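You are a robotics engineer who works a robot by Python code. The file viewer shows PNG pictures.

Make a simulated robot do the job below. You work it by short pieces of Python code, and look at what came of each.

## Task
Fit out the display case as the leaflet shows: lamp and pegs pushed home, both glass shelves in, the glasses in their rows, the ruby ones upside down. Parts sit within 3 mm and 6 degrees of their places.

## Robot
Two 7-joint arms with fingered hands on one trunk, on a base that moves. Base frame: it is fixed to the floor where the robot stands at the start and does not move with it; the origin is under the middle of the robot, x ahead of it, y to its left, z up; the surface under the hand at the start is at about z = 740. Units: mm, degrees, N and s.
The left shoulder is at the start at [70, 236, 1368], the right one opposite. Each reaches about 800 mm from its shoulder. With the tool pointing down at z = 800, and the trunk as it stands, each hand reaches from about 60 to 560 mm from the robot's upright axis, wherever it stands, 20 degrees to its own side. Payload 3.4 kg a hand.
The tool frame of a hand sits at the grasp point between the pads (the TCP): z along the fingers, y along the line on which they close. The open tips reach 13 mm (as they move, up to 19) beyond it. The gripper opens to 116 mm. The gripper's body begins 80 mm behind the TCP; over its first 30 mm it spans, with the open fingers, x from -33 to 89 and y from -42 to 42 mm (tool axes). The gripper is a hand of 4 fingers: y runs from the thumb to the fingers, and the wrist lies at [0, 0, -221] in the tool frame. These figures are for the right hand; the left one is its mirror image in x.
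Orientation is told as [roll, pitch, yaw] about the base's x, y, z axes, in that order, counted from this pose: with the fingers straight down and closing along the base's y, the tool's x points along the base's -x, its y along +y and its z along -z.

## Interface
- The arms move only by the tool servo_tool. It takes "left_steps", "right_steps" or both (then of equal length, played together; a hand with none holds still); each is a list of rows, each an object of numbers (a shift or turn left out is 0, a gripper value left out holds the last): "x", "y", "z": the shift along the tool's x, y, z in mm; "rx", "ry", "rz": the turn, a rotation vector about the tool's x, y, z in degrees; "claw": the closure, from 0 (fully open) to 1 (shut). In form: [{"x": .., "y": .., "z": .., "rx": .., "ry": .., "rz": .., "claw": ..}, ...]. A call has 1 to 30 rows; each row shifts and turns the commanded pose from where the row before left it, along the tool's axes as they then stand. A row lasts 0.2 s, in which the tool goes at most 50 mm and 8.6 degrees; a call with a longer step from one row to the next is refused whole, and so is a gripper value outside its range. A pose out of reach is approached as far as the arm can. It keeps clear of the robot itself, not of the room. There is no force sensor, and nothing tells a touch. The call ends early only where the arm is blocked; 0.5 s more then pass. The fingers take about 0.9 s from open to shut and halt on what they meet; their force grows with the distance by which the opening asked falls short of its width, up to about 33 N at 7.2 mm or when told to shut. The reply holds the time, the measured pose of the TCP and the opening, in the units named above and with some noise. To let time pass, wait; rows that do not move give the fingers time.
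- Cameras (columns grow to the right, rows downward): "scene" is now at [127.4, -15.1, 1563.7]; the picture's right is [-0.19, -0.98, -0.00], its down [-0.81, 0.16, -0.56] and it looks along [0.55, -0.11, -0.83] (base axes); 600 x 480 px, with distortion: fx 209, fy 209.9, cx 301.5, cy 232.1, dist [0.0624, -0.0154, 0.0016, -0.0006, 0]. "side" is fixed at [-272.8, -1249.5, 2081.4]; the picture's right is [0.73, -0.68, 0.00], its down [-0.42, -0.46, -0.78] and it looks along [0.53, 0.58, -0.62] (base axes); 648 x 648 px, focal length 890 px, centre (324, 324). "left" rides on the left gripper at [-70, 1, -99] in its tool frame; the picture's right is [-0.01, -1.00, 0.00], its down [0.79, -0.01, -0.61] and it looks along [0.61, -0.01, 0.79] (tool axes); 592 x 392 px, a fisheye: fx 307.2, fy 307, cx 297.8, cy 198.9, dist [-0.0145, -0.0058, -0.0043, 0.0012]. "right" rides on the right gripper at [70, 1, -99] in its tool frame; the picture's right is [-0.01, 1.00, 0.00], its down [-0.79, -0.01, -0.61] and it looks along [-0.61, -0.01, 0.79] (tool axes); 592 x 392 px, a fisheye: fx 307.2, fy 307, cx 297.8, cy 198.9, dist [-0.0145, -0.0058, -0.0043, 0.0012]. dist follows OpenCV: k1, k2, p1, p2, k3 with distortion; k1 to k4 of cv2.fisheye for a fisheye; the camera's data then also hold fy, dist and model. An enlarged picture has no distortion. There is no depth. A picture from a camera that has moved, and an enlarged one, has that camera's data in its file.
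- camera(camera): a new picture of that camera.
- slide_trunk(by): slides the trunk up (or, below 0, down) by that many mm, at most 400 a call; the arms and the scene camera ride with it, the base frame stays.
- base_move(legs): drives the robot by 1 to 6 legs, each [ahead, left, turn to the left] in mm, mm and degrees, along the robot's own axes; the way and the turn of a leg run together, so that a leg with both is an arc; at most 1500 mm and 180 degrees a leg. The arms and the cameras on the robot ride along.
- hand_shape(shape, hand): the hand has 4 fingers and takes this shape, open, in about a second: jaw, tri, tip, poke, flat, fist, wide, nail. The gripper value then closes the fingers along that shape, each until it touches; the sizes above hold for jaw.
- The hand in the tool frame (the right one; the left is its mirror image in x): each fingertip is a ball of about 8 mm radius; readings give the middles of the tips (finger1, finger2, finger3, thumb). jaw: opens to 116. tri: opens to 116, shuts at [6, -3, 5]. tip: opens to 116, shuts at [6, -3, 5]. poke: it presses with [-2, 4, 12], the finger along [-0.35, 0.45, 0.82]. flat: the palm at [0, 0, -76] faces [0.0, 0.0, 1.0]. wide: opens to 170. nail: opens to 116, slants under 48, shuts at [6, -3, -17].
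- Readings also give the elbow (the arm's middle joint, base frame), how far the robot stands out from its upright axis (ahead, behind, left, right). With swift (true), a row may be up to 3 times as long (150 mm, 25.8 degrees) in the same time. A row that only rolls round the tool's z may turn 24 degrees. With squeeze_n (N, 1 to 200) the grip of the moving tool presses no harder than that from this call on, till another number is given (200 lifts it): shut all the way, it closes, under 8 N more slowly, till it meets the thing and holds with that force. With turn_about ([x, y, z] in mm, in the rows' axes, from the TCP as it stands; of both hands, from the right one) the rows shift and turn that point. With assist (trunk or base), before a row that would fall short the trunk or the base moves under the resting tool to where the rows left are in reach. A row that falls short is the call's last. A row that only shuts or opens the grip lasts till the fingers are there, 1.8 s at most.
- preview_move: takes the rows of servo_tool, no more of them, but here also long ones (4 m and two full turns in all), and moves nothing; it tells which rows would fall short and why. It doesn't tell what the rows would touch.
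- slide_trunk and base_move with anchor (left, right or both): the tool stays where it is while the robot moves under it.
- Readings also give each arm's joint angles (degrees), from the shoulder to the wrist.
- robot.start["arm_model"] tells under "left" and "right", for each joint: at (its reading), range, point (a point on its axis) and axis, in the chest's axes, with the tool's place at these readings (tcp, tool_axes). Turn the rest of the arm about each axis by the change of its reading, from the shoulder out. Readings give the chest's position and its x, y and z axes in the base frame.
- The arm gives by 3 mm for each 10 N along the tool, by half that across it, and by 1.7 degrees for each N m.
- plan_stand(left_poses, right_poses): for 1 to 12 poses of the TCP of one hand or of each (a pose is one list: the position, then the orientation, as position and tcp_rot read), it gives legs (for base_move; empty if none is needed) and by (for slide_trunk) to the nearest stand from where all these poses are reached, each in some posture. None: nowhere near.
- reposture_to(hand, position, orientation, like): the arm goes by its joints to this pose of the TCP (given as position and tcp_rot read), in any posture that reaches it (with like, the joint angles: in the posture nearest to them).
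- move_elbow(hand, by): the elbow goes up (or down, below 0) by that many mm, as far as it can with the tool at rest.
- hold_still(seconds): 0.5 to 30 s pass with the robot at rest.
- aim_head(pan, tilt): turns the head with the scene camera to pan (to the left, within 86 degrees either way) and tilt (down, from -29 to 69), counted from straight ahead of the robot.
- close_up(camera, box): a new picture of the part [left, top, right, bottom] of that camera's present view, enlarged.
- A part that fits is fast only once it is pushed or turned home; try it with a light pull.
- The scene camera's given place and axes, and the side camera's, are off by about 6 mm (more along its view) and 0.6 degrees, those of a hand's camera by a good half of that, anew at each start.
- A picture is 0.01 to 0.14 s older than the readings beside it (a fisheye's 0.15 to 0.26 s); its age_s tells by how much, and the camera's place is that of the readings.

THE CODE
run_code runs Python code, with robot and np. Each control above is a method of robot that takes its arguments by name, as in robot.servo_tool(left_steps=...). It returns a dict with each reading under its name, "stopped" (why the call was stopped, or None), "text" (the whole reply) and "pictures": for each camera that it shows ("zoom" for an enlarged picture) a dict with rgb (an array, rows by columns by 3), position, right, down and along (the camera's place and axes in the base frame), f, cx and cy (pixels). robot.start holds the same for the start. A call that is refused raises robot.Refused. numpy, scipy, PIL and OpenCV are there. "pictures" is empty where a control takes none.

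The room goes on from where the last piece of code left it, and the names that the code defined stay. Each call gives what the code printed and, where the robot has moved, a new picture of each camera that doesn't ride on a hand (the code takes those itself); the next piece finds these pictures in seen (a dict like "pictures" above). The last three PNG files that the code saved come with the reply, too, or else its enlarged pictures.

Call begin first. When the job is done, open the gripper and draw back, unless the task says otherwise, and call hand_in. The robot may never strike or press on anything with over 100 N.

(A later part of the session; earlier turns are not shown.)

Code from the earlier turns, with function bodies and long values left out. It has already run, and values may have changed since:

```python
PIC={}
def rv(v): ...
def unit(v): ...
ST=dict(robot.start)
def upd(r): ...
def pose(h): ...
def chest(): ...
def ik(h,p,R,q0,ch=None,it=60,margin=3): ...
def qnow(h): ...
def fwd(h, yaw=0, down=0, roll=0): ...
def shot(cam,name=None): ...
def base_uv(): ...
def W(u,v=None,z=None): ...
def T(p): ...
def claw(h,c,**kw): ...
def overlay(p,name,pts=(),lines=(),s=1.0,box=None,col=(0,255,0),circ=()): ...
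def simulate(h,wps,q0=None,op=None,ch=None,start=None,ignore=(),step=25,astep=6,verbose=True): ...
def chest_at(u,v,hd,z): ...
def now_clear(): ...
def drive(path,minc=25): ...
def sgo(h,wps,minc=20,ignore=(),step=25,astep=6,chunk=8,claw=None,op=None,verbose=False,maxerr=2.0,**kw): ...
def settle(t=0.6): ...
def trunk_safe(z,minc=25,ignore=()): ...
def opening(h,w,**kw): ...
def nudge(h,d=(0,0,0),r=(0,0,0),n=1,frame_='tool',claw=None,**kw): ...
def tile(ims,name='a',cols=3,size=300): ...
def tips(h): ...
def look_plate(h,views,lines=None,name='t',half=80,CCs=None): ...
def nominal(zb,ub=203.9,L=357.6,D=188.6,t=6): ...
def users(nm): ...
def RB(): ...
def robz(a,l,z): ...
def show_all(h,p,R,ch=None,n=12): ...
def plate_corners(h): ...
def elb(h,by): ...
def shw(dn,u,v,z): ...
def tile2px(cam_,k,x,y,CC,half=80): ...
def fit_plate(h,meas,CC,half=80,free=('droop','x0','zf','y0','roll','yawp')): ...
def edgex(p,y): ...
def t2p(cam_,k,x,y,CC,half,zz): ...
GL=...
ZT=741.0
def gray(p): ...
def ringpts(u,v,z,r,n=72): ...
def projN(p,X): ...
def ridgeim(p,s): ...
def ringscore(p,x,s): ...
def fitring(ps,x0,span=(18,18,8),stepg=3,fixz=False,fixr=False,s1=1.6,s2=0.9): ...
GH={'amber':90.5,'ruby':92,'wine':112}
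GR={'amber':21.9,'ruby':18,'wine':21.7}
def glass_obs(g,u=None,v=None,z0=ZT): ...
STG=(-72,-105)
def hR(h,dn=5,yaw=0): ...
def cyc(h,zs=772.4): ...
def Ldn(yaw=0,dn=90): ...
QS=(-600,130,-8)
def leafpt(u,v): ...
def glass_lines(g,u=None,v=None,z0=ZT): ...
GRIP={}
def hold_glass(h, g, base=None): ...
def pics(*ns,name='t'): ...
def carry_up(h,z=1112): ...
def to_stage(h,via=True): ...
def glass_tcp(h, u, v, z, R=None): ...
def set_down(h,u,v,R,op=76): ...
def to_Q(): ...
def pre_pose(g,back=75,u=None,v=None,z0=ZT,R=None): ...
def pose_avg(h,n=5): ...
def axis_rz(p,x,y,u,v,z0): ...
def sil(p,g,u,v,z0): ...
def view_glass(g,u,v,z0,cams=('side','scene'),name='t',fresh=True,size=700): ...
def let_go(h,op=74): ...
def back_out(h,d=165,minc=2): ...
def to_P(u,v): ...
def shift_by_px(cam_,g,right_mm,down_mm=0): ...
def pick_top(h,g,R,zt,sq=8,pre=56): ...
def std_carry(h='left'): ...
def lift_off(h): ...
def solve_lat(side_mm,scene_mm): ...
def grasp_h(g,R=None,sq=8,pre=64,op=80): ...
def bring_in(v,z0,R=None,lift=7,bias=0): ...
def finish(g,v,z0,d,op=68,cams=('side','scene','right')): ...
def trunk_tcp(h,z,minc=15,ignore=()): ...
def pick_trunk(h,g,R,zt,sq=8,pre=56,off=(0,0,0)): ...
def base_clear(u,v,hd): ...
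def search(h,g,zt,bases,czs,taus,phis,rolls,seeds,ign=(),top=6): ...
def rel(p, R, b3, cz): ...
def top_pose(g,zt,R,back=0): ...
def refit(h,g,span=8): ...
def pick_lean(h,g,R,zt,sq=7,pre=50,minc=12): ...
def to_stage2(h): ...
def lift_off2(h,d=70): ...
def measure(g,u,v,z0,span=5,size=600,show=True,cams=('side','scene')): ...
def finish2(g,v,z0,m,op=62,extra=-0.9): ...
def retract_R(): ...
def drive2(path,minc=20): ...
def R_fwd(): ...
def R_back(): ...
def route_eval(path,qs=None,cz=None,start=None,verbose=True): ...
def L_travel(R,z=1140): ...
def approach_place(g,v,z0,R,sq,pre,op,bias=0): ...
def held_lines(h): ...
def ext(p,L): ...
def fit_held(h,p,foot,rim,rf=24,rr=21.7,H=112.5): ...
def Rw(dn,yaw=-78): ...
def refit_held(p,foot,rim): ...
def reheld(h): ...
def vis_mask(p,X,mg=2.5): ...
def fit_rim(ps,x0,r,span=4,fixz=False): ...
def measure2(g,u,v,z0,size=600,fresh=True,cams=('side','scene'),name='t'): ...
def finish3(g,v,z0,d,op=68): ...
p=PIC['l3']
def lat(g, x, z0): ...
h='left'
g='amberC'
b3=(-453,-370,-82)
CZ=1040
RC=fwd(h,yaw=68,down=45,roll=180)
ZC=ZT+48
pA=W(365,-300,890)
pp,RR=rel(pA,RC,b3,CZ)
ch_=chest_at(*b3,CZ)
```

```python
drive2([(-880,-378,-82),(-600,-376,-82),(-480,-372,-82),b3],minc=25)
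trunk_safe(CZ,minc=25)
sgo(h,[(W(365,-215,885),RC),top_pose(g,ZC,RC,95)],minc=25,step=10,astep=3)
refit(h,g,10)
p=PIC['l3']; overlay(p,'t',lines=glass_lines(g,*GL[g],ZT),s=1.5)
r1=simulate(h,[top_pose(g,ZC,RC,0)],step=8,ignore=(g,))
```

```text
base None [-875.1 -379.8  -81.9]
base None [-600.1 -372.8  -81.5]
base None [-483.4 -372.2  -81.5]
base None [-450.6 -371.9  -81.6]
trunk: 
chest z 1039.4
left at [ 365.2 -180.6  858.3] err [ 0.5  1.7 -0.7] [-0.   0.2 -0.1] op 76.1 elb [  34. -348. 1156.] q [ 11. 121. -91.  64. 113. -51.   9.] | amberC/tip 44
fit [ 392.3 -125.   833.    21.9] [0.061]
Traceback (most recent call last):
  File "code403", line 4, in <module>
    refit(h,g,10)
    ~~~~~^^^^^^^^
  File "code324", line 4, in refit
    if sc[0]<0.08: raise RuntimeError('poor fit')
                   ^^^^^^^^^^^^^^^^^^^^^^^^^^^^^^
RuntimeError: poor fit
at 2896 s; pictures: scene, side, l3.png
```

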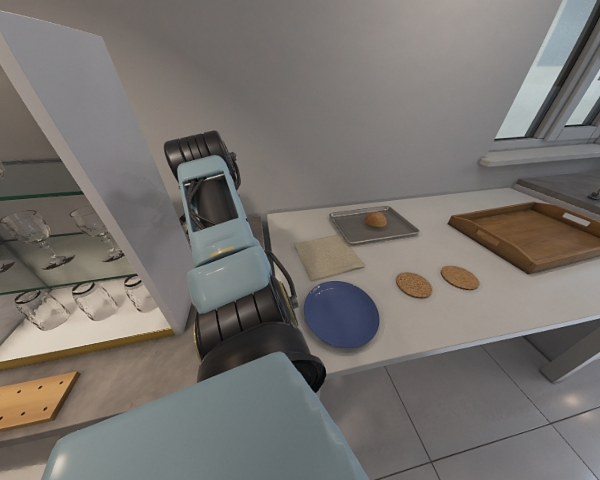

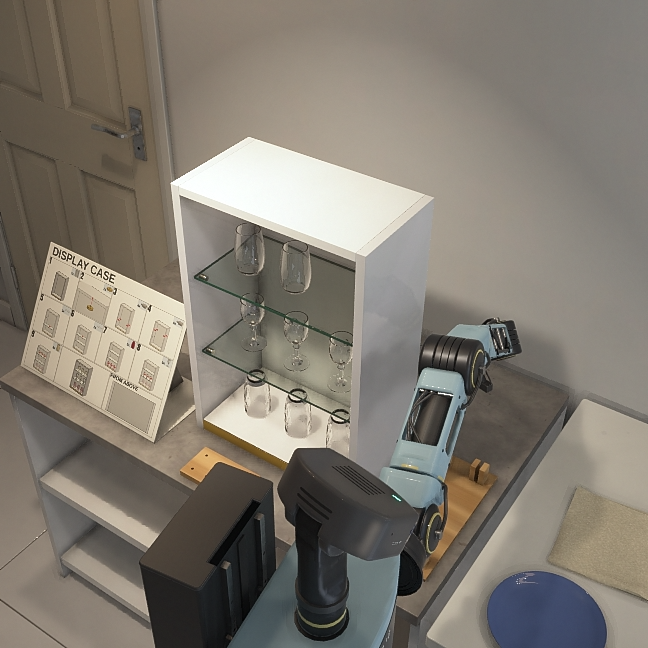

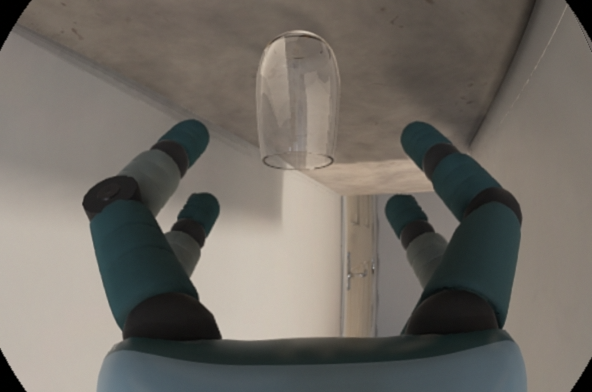

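```python
p=PIC['l3']
ims=[overlay(p,None,lines=[sil(p,g,*uv,ZT),glass_lines(g,*uv,ZT)[-1]],box=(230,10,370,190),s=5,col=(255,0,0)) for uv in (GL[g],(392.3,-125))]
tile(ims,'t',2,700)
print(GL[g])
```

```text
[390.8487134903205, -117.346679103584]
at 2896 s; pictures: t.png
```

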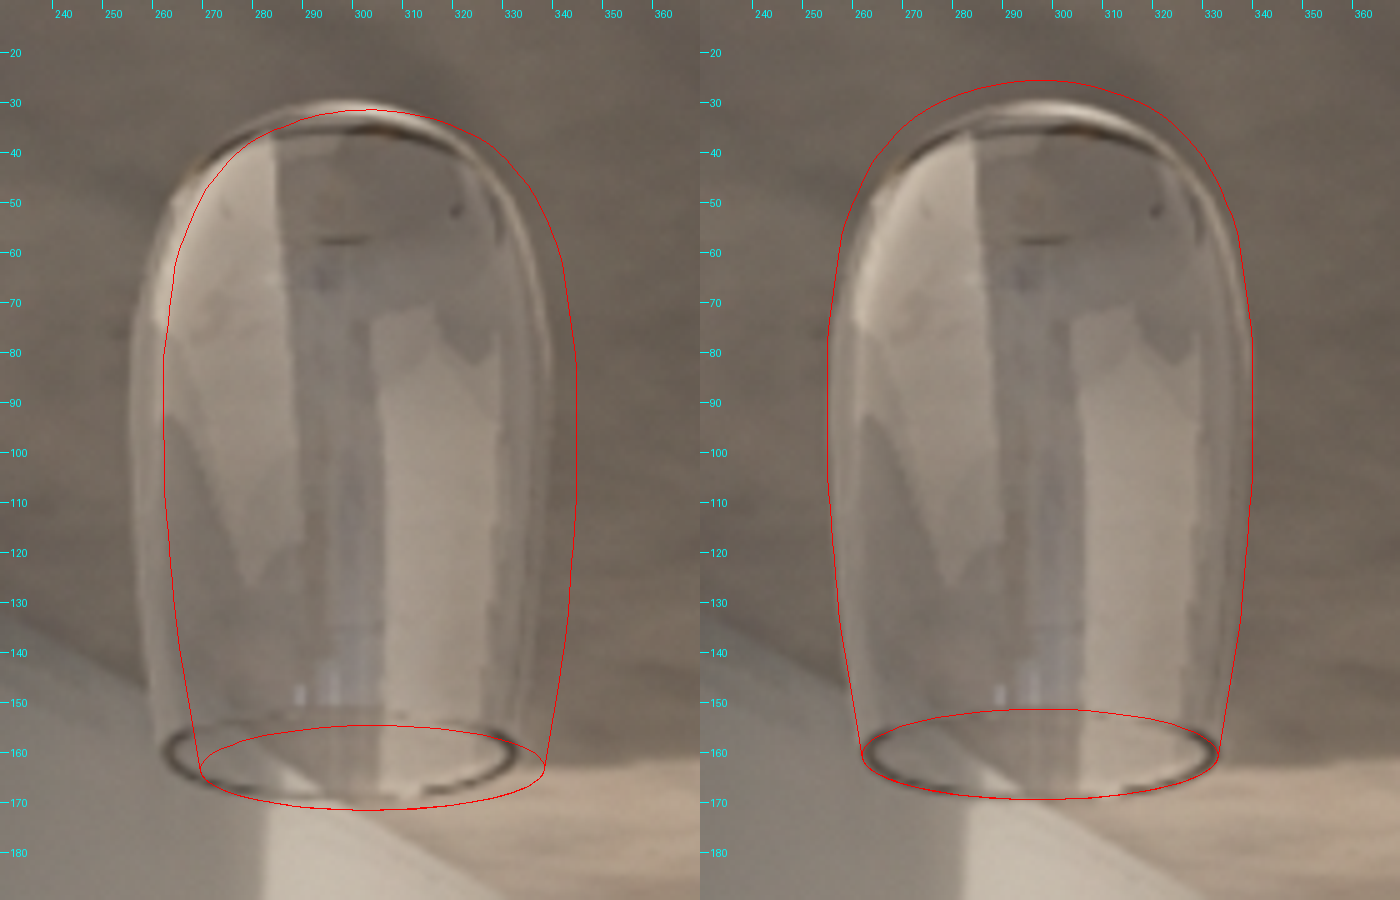

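```python
GL[g]=[393.0,-123.5]; glass_obs(g)
sgo(h,[top_pose(g,ZC,RC,45)],minc=5,step=8); settle(0.5); p=shot(h,'l3'); now_clear()
x,sc=fitring([p],[*GL[g],ZT+GH['amber'],GR['amber']],span=(5,5,0),stepg=1,fixz=True,fixr=True); print(x,sc)
ims=[overlay(p,None,lines=[sil(p,g,*uv,ZT),glass_lines(g,*uv,ZT)[-1]],box=(210,10,400,250),s=3.6,col=(255,0,0)) for uv in (GL[g],x[:2])]
tile(ims,'t',2,684)
```

```text
left at [ 379.6 -156.5  824. ] err [-0.4 -0.8  0.4] [-0.1  0.   0.3] op 76.1 elb [  47. -341. 1116.] q [ 16. 113. -99.  54. 116. -48.   6.] | amberC/tip 12, table/tip 57
left amberC/tip 12, table/tip 56, caseR/forearm 63, caseB/forearm 63
right 
[ 383.9 -134.8  833.    21.9] [0.038]
at 2898 s; pictures: scene, side, l3.png, t.png
```

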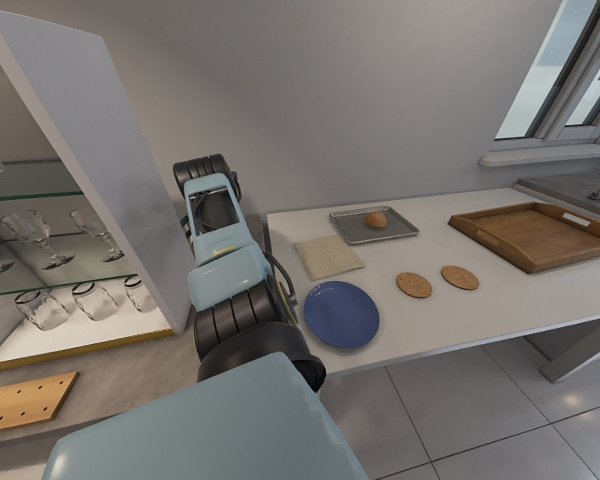

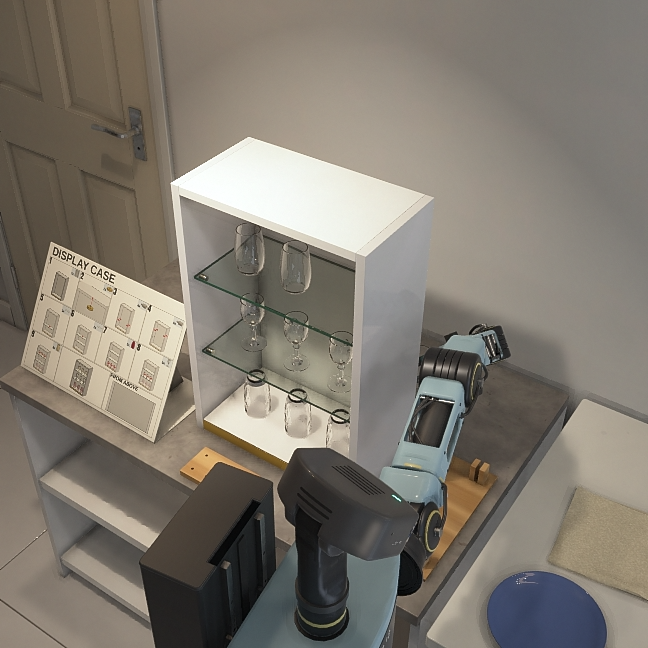

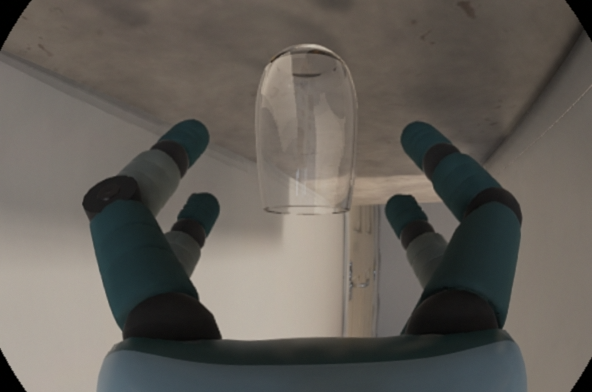

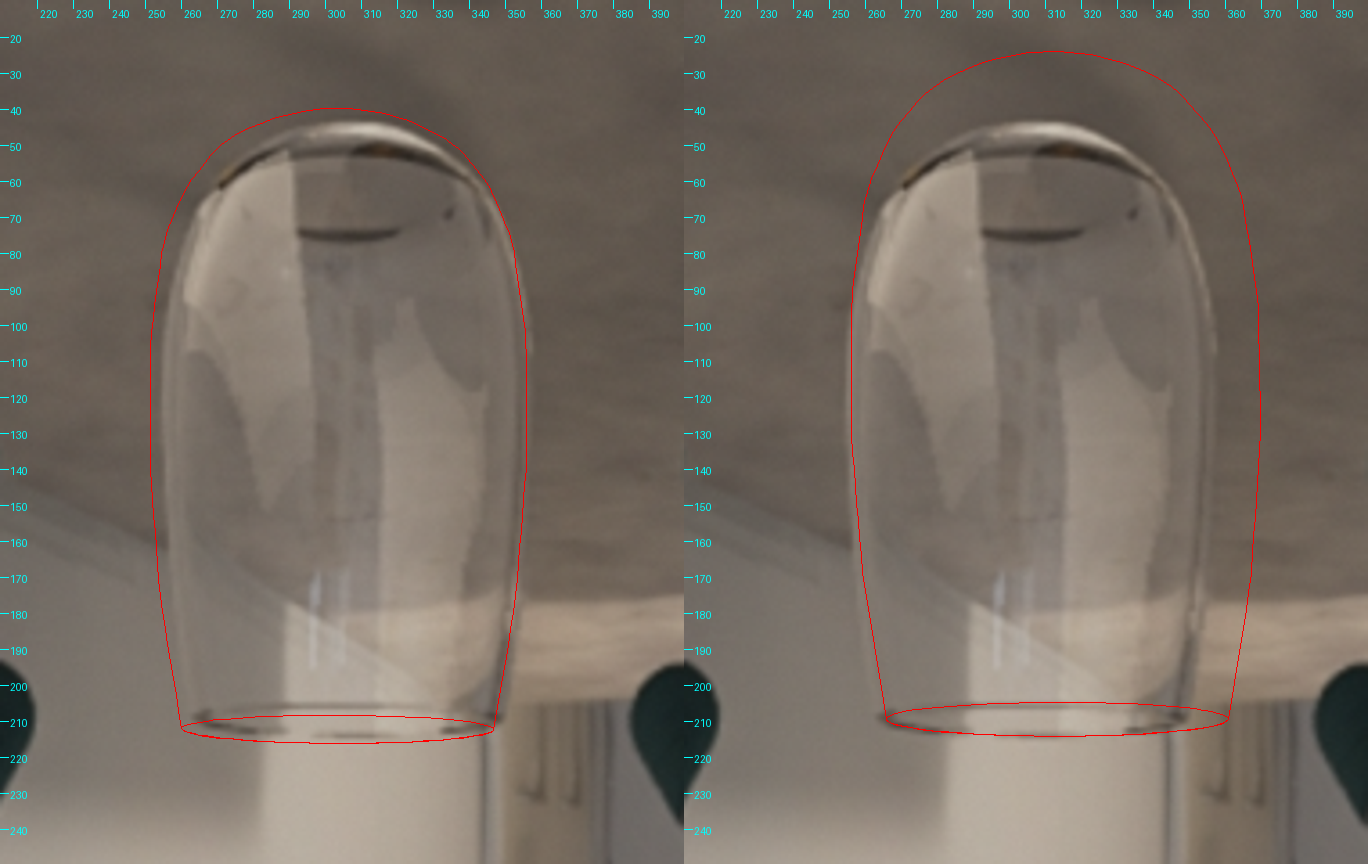

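```python
GL[g]=[392.9,-121.2]; glass_obs(g)
sgo(h,[top_pose(g,ZC,RC,0)],minc=12,step=7,ignore=(g,))
settle(0.5); p=shot(h,'l4'); now_clear()
overlay(p,'t',lines=[sil(p,g,*GL[g],ZT),glass_lines(g,*GL[g],ZT)[-1]],s=2,col=(255,0,0))
```

```text
left at [ 393.3 -123.7  792.5] err [1.5 0.2 0.7] [ 0.1 -0.  -0.4] op 76.1 elb [  56. -339. 1064.] q [  25.  102. -117.   38.  129.  -45.   -4.] | table/tip 25, caseR/forearm 44, caseB/forearm 44
left amberC/dist 8, table/tip 25, caseR/forearm 44, caseB/forearm 44
right
at 2900 s; pictures: scene, side, l4.png, t.png
```

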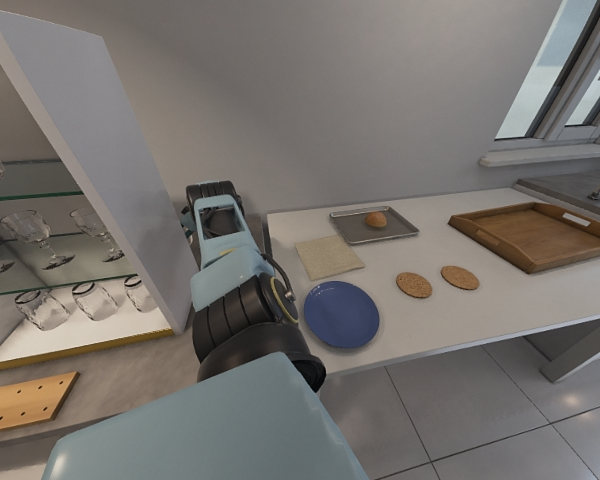

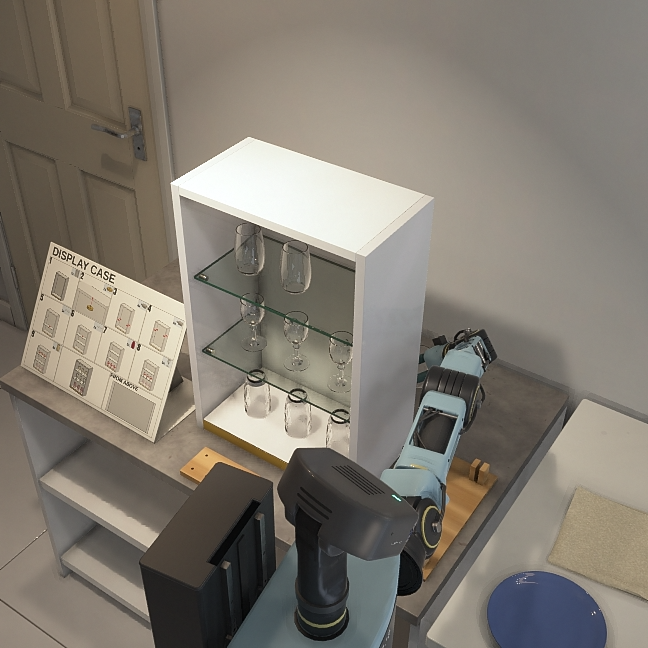

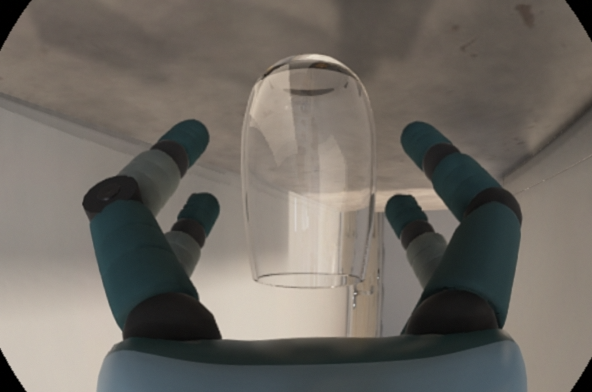

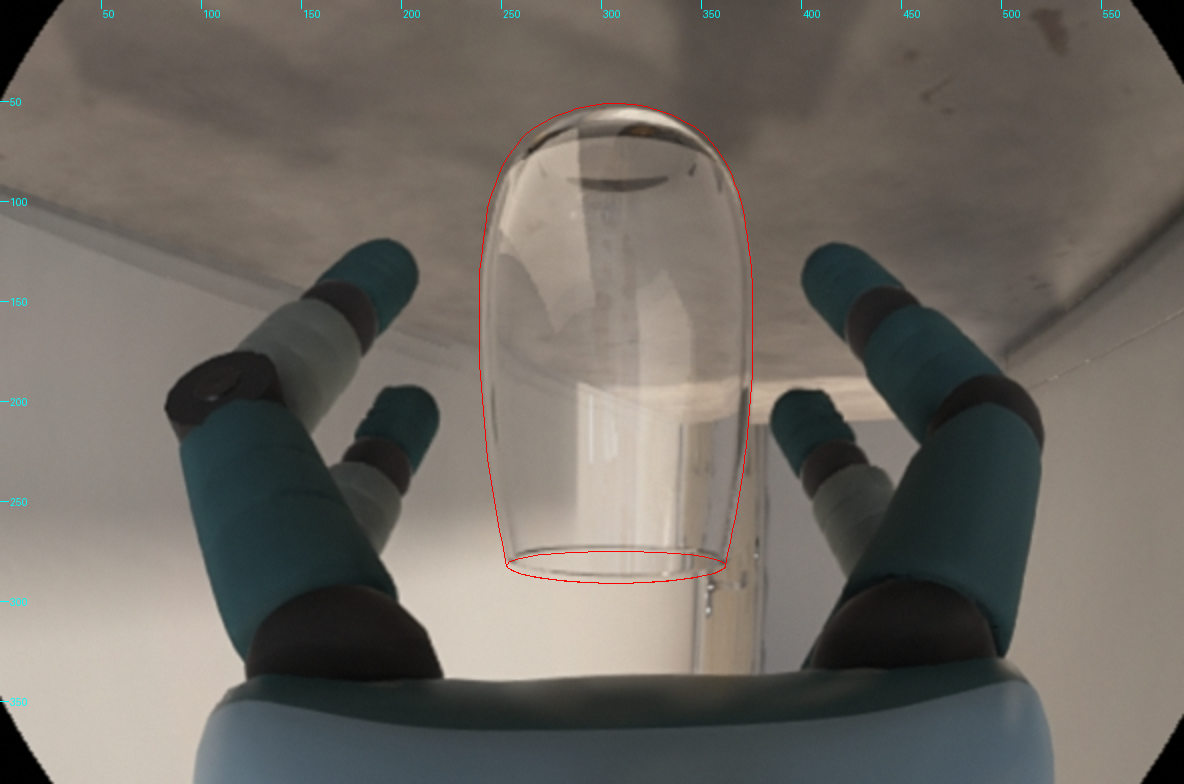

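```python
print(nudge(h,(-1.2,1.5,0),frame_='case',n=1)); settle(0.5); shot(h,'l4')
GL[g]=[393.2,-120.3]
opening(h,62,squeeze_n=8); claw(h,1,squeeze_n=8); settle(0.5)
print(T(pose(h)[0]),tips(h).round(1).tolist(),ST[h+'_opening']); shot(h,'l5')
hold_glass(h,g); P_,R_=pose(h); print(GRIP[h])
sgo(h,[(P_+[0,0,14],RC)],minc=-3,step=4)
trunk_tcp(h,ZC+50,minc=8)
settle(2); shot(h,'l6'); print(ST[h+'_opening']); pics('l4','l5','l6')
```

```text
[-1.8  1.7  1.1]
[ 391.1 -122.   792.3] [[-18.7, 31.4, 3.9], [18.7, 28.1, 5.0], [19.6, -27.5, 4.0], [-18.0, -29.7, 5.3]] 43.5
{'g': 'amberC', 'b': array([-34.6,   1.3,  37.9]), 'ax': array([ 0.7, -0. , -0.7])}
left at [ 391.4 -120.5  807.5] err [0.3 1.6 1.2] [0.3 0.  0.2] op 43.1 elb [  60. -339. 1072.] q [  25.  104. -115.   40.  127.  -46.   -4.] | table/HELD 14, caseR/forearm 42, caseB/forearm 42
trunk: table/lHELD 14, caseR/lforearm 42, caseB/lforearm 42, shelf1/lforearm 73
chest z 1070.8
43.8
at 2909 s; pictures: scene, side, l5.png, l6.png, t.png
```

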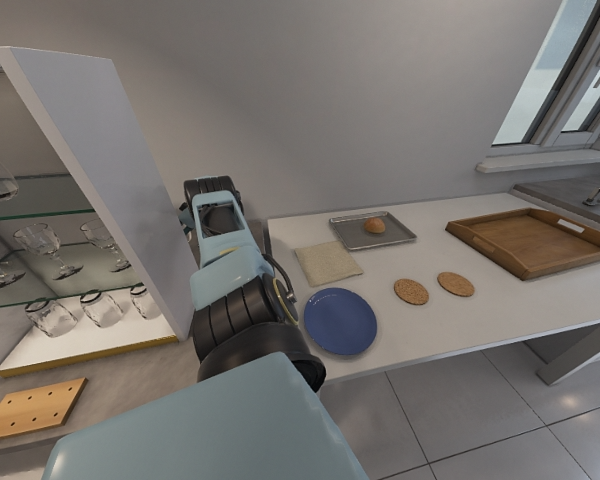

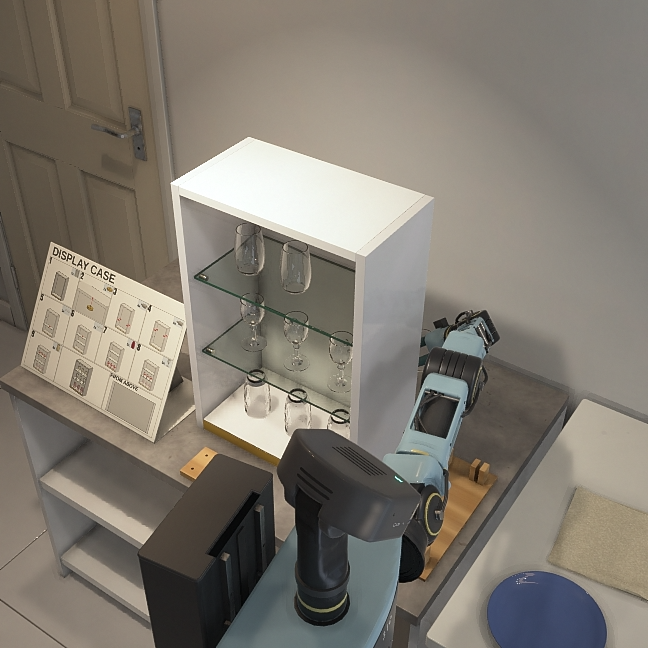

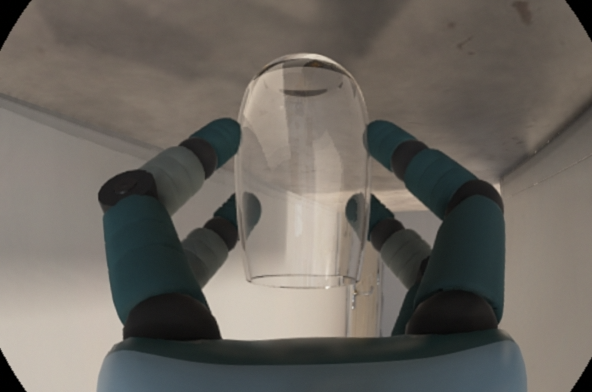

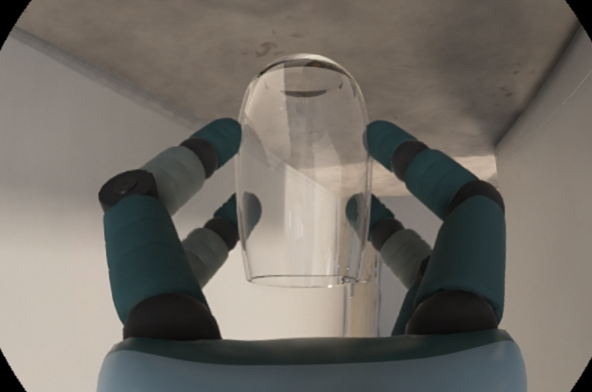

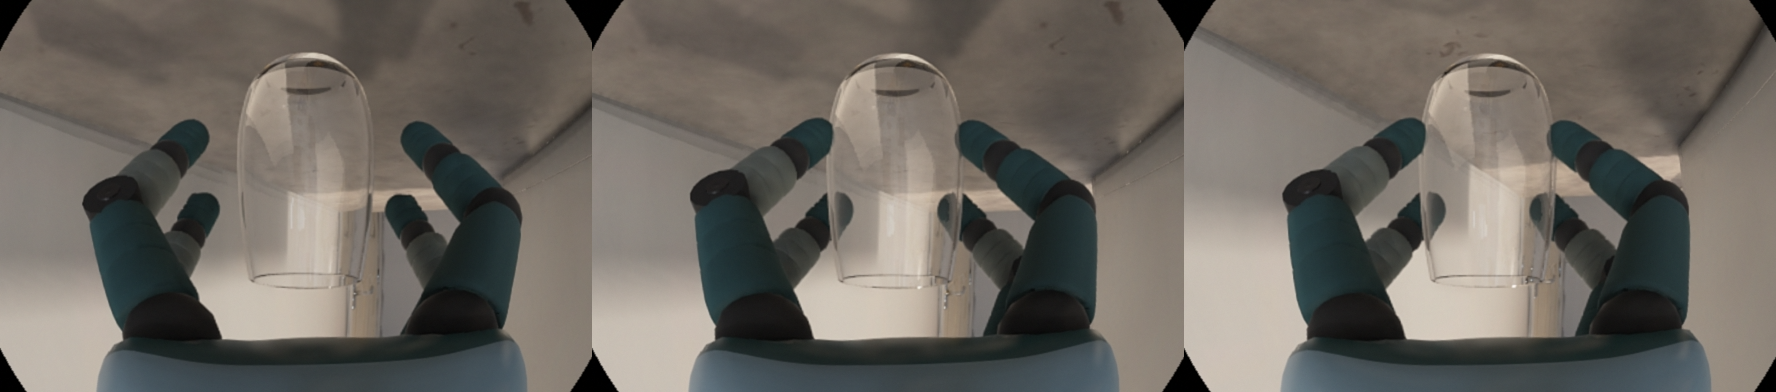

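```python
sgo(h,[(W(375,-180,870),RC),(W(365,-225,900),RC),(W(365,-305,925),RC)],minc=25,step=10,astep=3)
print(route_eval([(-600,-378,-82),(-950,-378,-82)]))
drive2([(-600,-378,-82),(-950,-378,-82)],minc=25)
settle(0.5); shot(h,'l7'); print(ST[h+'_opening'],tips(h).round(1).tolist())
ims=[overlay(PIC[k],None,box=(220,30,390,310),s=3) for k in('l4','l6','l7')]
tile(ims,'t',3,510)
```

```text
left at [ 363.2 -304.4  923.9] err [-1.8  0.6 -1.1] [-0.   0.2  0.3] op 43.7 elb [  33. -385. 1204.] q [ -2. 124. -66.  67. 110. -66.  17.] | 
[-600. -378.  -82.] base 66 caseR/ltip 79, caseB/ltip 79
[-950. -378.  -82.] base 218 
65.70871387704267
base None [-599.3 -380.2  -81.6]
base None [-951.9 -376.6  -81.7]
43.4 [[-18.5, 30.7, 3.7], [19.0, 26.7, 5.0], [18.5, -27.8, 5.0], [-18.4, -29.9, 3.9]]
at 2920 s; pictures: scene, side, l7.png, t.png
```

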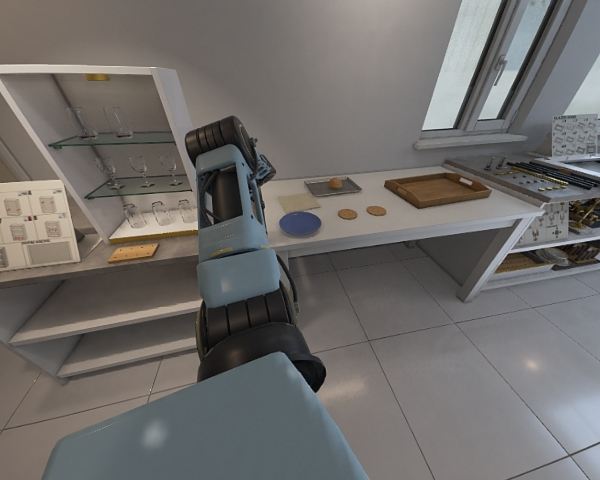

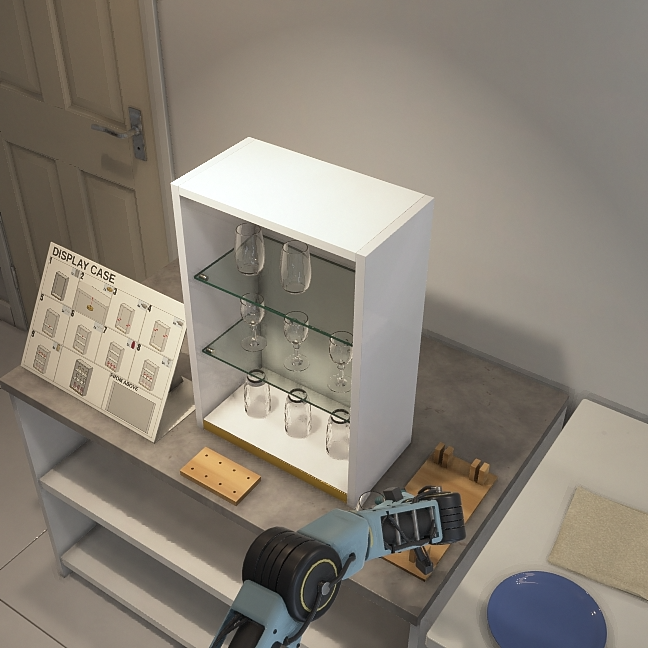

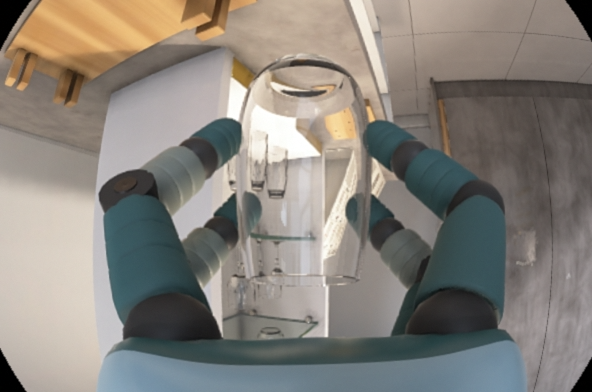

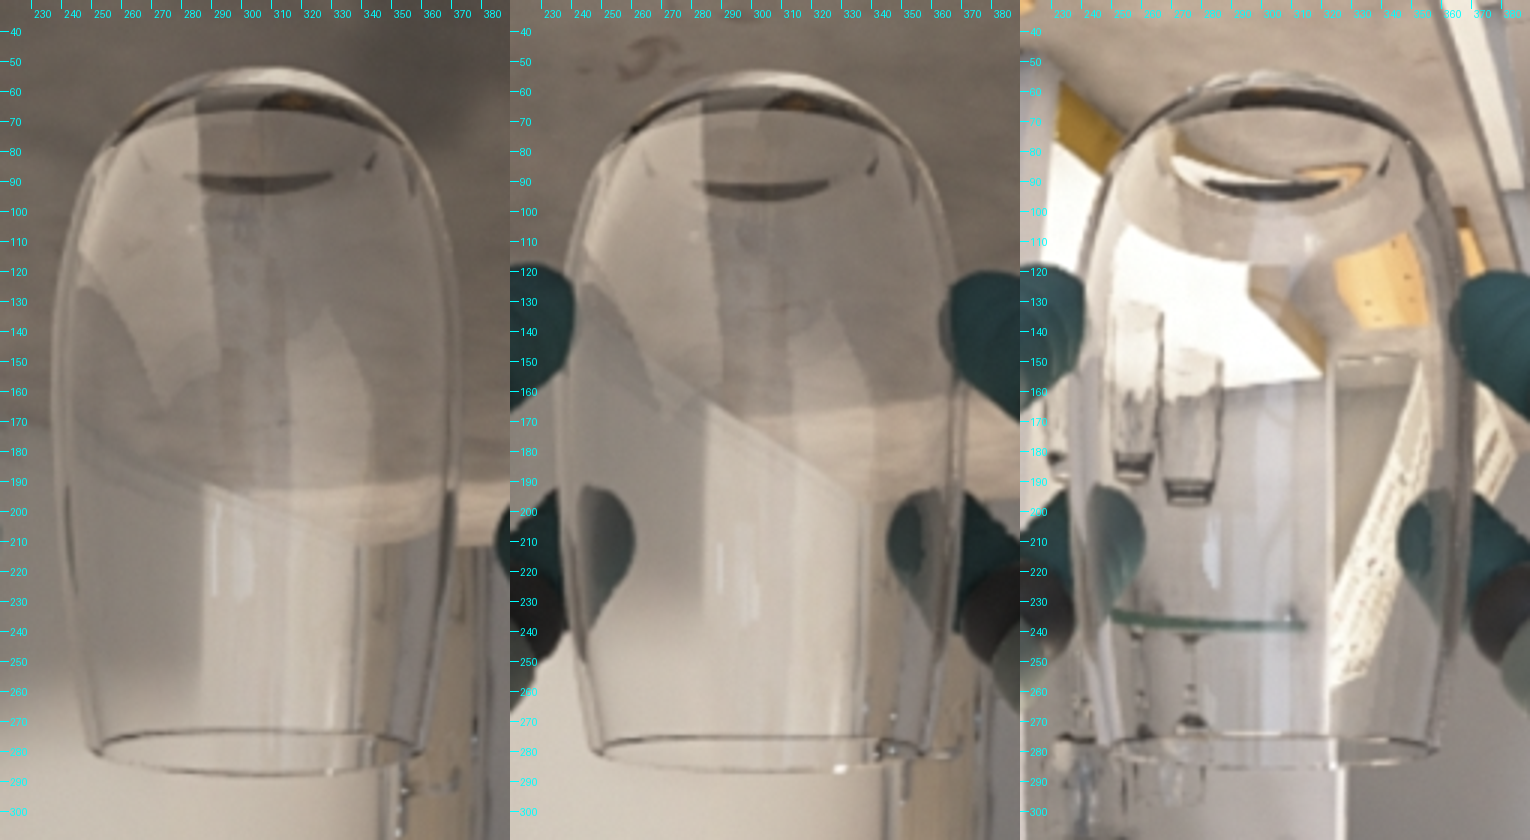

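```python
def tilt_grip(h,deg):
    G=GRIP[h]; w=unit(np.cross(G['ax'],[0,0,-1.])); M=rv(w*deg); c=np.array([0,0,4.])
    G['ax']=M@G['ax']; G['b']=c+M@(G['b']-c); reheld(h); print(G,np.degrees(np.arcsin(G['ax'][0])))
tilt_grip(h,2.1); GRIP[h]['b'][1]=0.3
tilt=np.degrees(np.arcsin(GRIP[h]['ax'][0])); bb=base_uv(); cz=chest()[0][2]
for L,dz in((720,-200),(720,-260),(760,-230)):
    RSr=fwd(h,yaw=bb[2]+90,down=90-tilt,roll=180)
    r1=simulate(h,[(robz(181,L,cz+100+dz),RSr)],ch=chest_at(*bb,cz+100),start=(pose(h)[0]+[0,0,100],pose(h)[1]),step=15,astep=4)
```

```text
{'g': 'amberC', 'b': array([-33.4,   1.3,  39.2]), 'ax': array([ 0.7, -0. , -0.7])} 43.00000000000001
  sim [-213.4 -452.4  972.9] ikerr 0.0 dq 5 [  5. 143. -70. 117.  57. -28.  37.] elb [-524. -379. 1375.] | 
  sim [-213.4 -452.4  912.9] ikerr 0.0 dq 7 [  1. 133. -70. 114.  43. -32.  51.] elb [-489. -386. 1338.] | table2/HELD 65
  sim [-173.8 -446.6  942.9] ikerr 0.0 dq 6 [  2. 134. -71. 106.  56. -25.  36.] elb [-493. -385. 1344.] |
at 2920 s; pictures: none, as the robot has not moved
```

```python
trunk_safe(1230,minc=30); cz=chest()[0][2]
RSr=fwd(h,yaw=bb[2]+90,down=90-tilt,roll=180)
sgo(h,[(robz(181,745,cz-230),RSr)],minc=30,step=12,astep=3)
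drive2([(-950,-300,-90)],minc=25)
to_stage2(h)
RS=fwd(h,yaw=0,down=90-tilt,roll=180)
settle(0.5); shot(h,'l8'); print(ST[h+'_opening']); now_clear()
ims=[overlay(PIC[k],None,box=(220,30,390,310),s=3) for k in('l4','l7','l8')]
tile(ims,'t',3,510)
```

```text
trunk: 
chest z 1229.0
left at [-188.4 -448.2 1001.6] err [0.3 0.6 2.6] [ 0.  -0.2 -0.1] op 43.4 elb [-501. -381. 1409.] q [  3. 135. -71. 110.  52. -28.  40.] | 
base None [-949.4 -300.6  -90. ]
base path: shelf1/lHELD 73, caseR/ltip 76, pegRfl/lHELD 99, shelf2/lHELD 111, wine3/lHELD 121, pegRfu/lHELD 122
base None [-915.3   78.9  -90.1]
base None [-832.9   71.   -90. ]
43.3
left shelf1/HELD 73, caseR/tip 75, pegRfl/HELD 98, shelf2/HELD 111
right
at 2938 s; pictures: scene, side, l8.png, t.png
```

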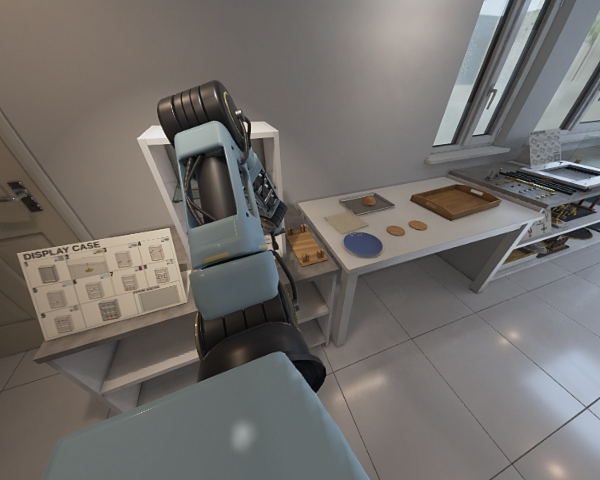

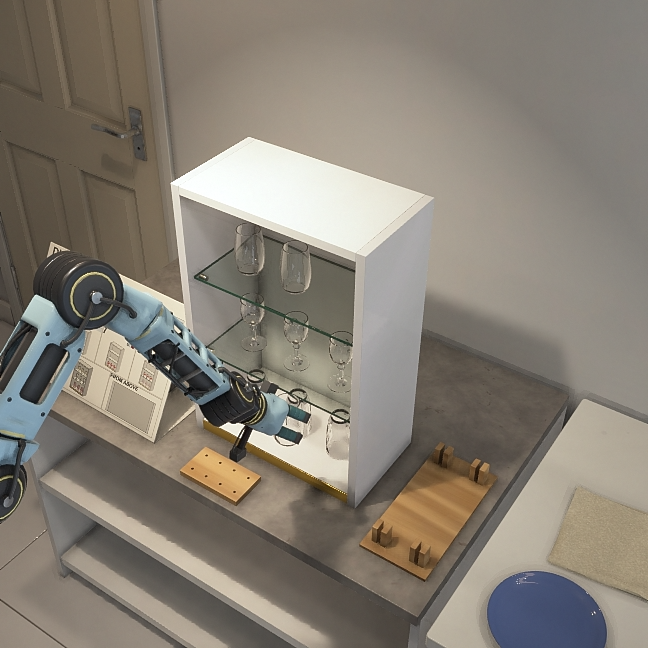

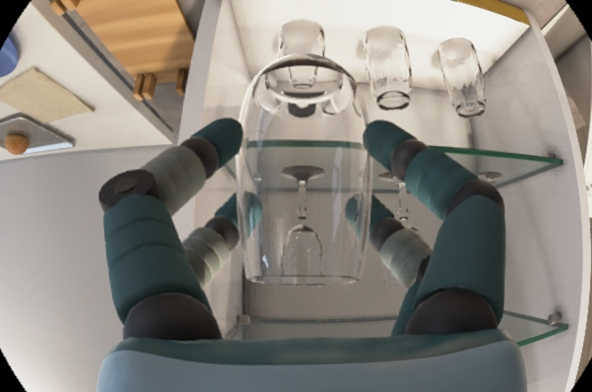

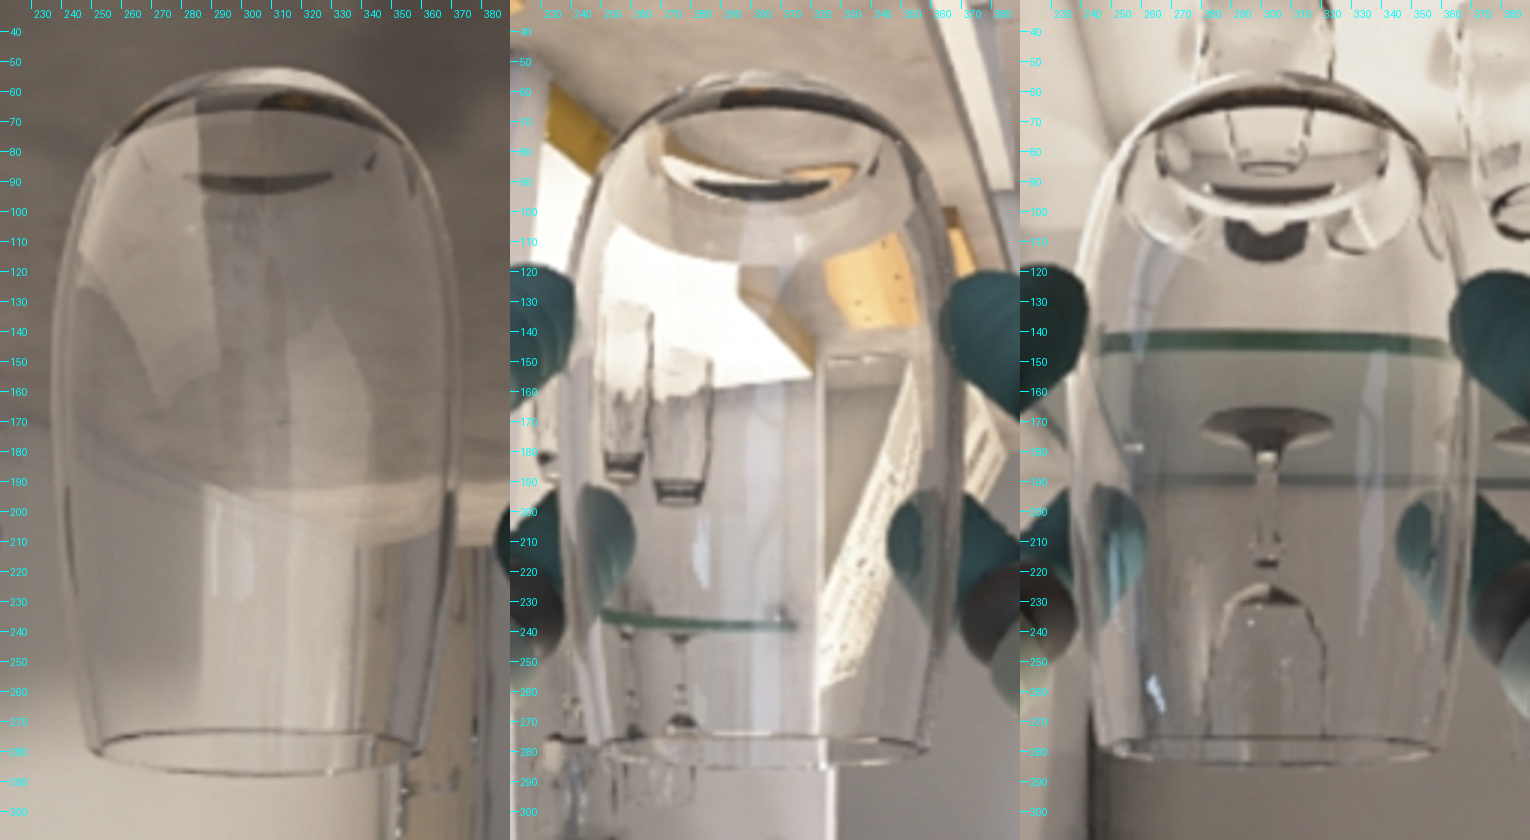

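```python
tilt_grip(h,0.7)
set_down(h,*STG,RS,op=78)
pics('d0','d1',name='t0')
```

```text
{'g': 'amberC', 'b': array([-32.9,   0.3,  39.6]), 'ax': array([ 0.7, -0. , -0.7])} 42.30000000000002
trunk: table/lHELD 39, caseF/lHELD 59, shelf1/lHELD 73, caseR/ltip 75
chest z 1064.4
left at [ -75.4 -104.2  804.6] err [-1.1  0.5  0.2] [ 0.2 -0.2 -0.1] op 43.4 elb [-367.    6. 1216.] q [  3. 129. -71. 105.  50. -28.  40.] | table/HELD 11, caseF/HELD 45
left at [ -74.7 -105.7  792.2] err [-0.4 -1.   0.5] [-0.1  0.1  0.4] op 43.8 elb [-362.    2. 1206.] q [  3. 127. -72. 103.  49. -28.  41.] | table/HELD -1, caseF/HELD 45, pegboard/dist 59
base [ -72.7 -106.   740.9]
at 2947 s; pictures: scene, side, d0.png, d1.png, t0.png
```

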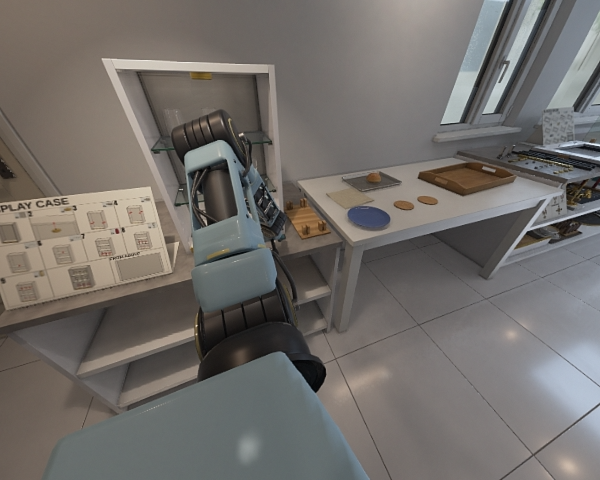

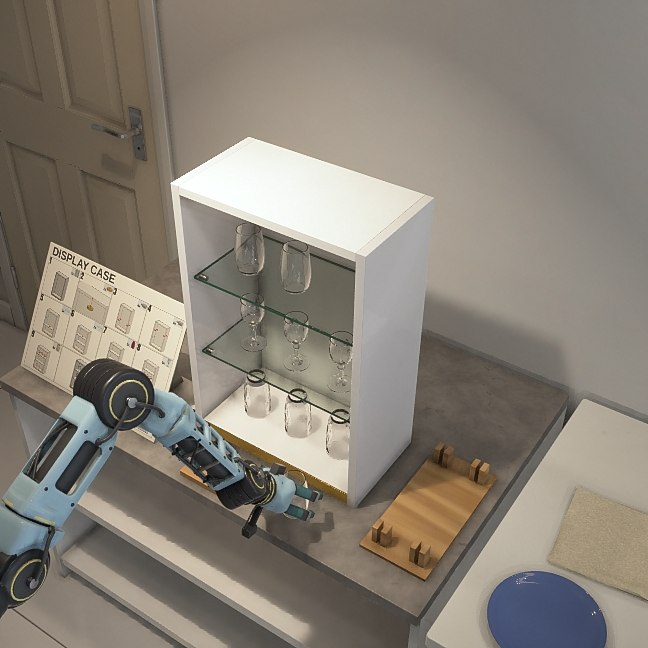

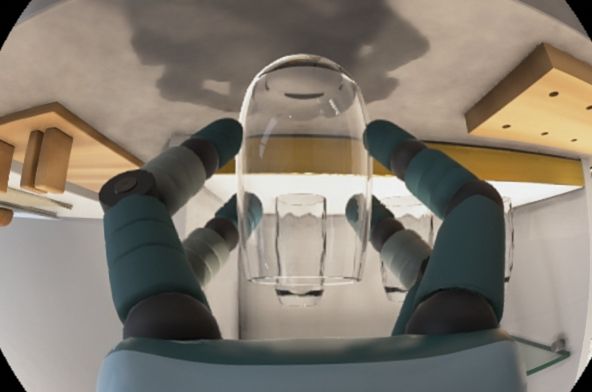

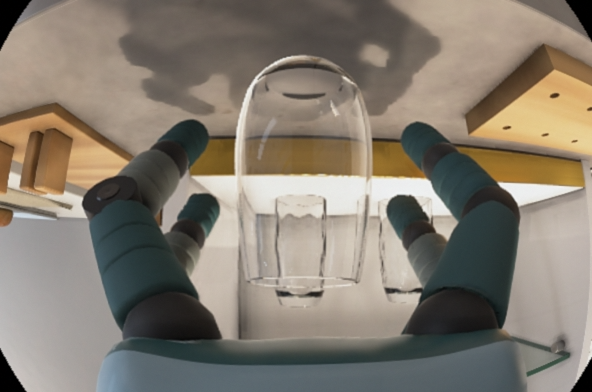

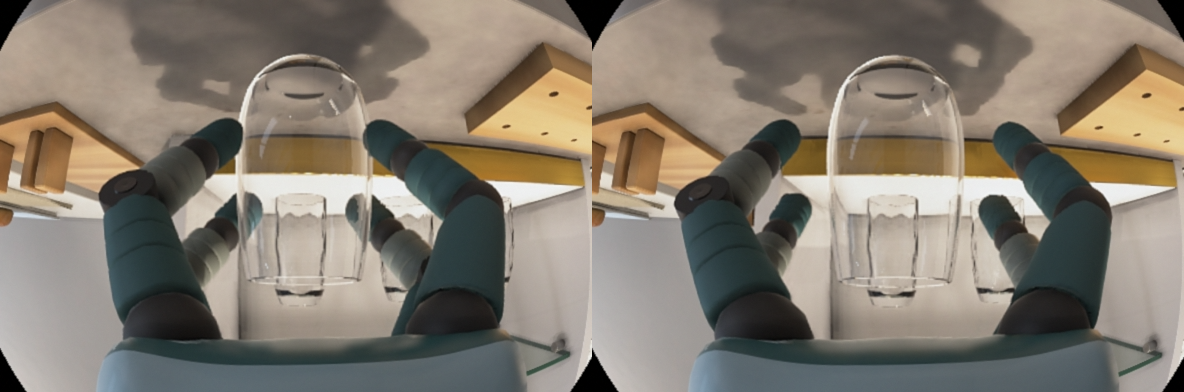

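```python
P_,R_=pose(h); r1=simulate(h,[(P_-R_[:,2]*60,R_)],step=8)
sgo(h,[(P_-R_[:,2]*60,R_)],minc=2,step=8); settle(0.5); shot(h,'d2')
trunk_safe(chest()[0][2]+35,minc=12)
b=base_uv(); drive([(-960,b[1],-90),(-900,QS[1]+40,QS[2]),(QS[0]-25,QS[1],QS[2])],minc=20)
upd(robot.aim_head(pan=-12,tilt=42)); settle(0.5)
drive([QS]); trunk_safe(1062,minc=20)
m=measure2(g,*GL[g],ZT)
```

```text
sim [-114.9 -106.1  836.7] ikerr 0.0 dq 2 [  5. 138. -69. 116.  53. -31.  40.] elb [-391.   15. 1250.] | amberC/tip 9, table/tip 31, pegboard/tip 50, caseR/tip 59
left at [-114.6 -105.   837.6] err [0.2 1.1 0.9] [0. 0. 0.] op 78.0 elb [-392.   15. 1249.] q [  5. 138. -70. 116.  52. -30.  41.] | amberC/tip 18
trunk: amberC/ltip 18, table/ltip 71, pegboard/ltip 76
chest z 1095.9
base path: amberC/ltip 36, table/rtip 79, caseR/ltip 92, pegboard/rtip 94, leaf/ltip 100, rack/ltip 101
base None [-960.2   72.6  -89.9]
base None [-904.1  172.9   -8. ]
base None [-621.2  130.8   -8.4]
base path: amberC/rtip 58, table/rtip 69, pegboard/rtip 82, rack/rtip 117
base None [-602.6  130.3   -8. ]
trunk: table/rtip 38, amberC/rtip 59, pegboard/rtip 65
chest z 1065.0
side px/mm in tile 1.9 right is (u,v) [ 0.6 -0.8]
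scene px/mm in tile 1.9 right is (u,v) [-0.3 -0.9]
joint [ -71.7 -106.2  741.2] [0.2 0.2] [np.float64(1.0), np.float64(1.0)]
   side at z 741.0 [ -70.9 -105.6] [0.3]
   scene at z 741.0 [ -72.1 -106.2] [0.3]
side px/mm in tile 5.8 right is (u,v) [ 0.6 -0.8]
scene px/mm in tile 5.8 right is (u,v) [-0.3 -0.9]
at 2964 s; pictures: scene, side, d2.png, t.png
```

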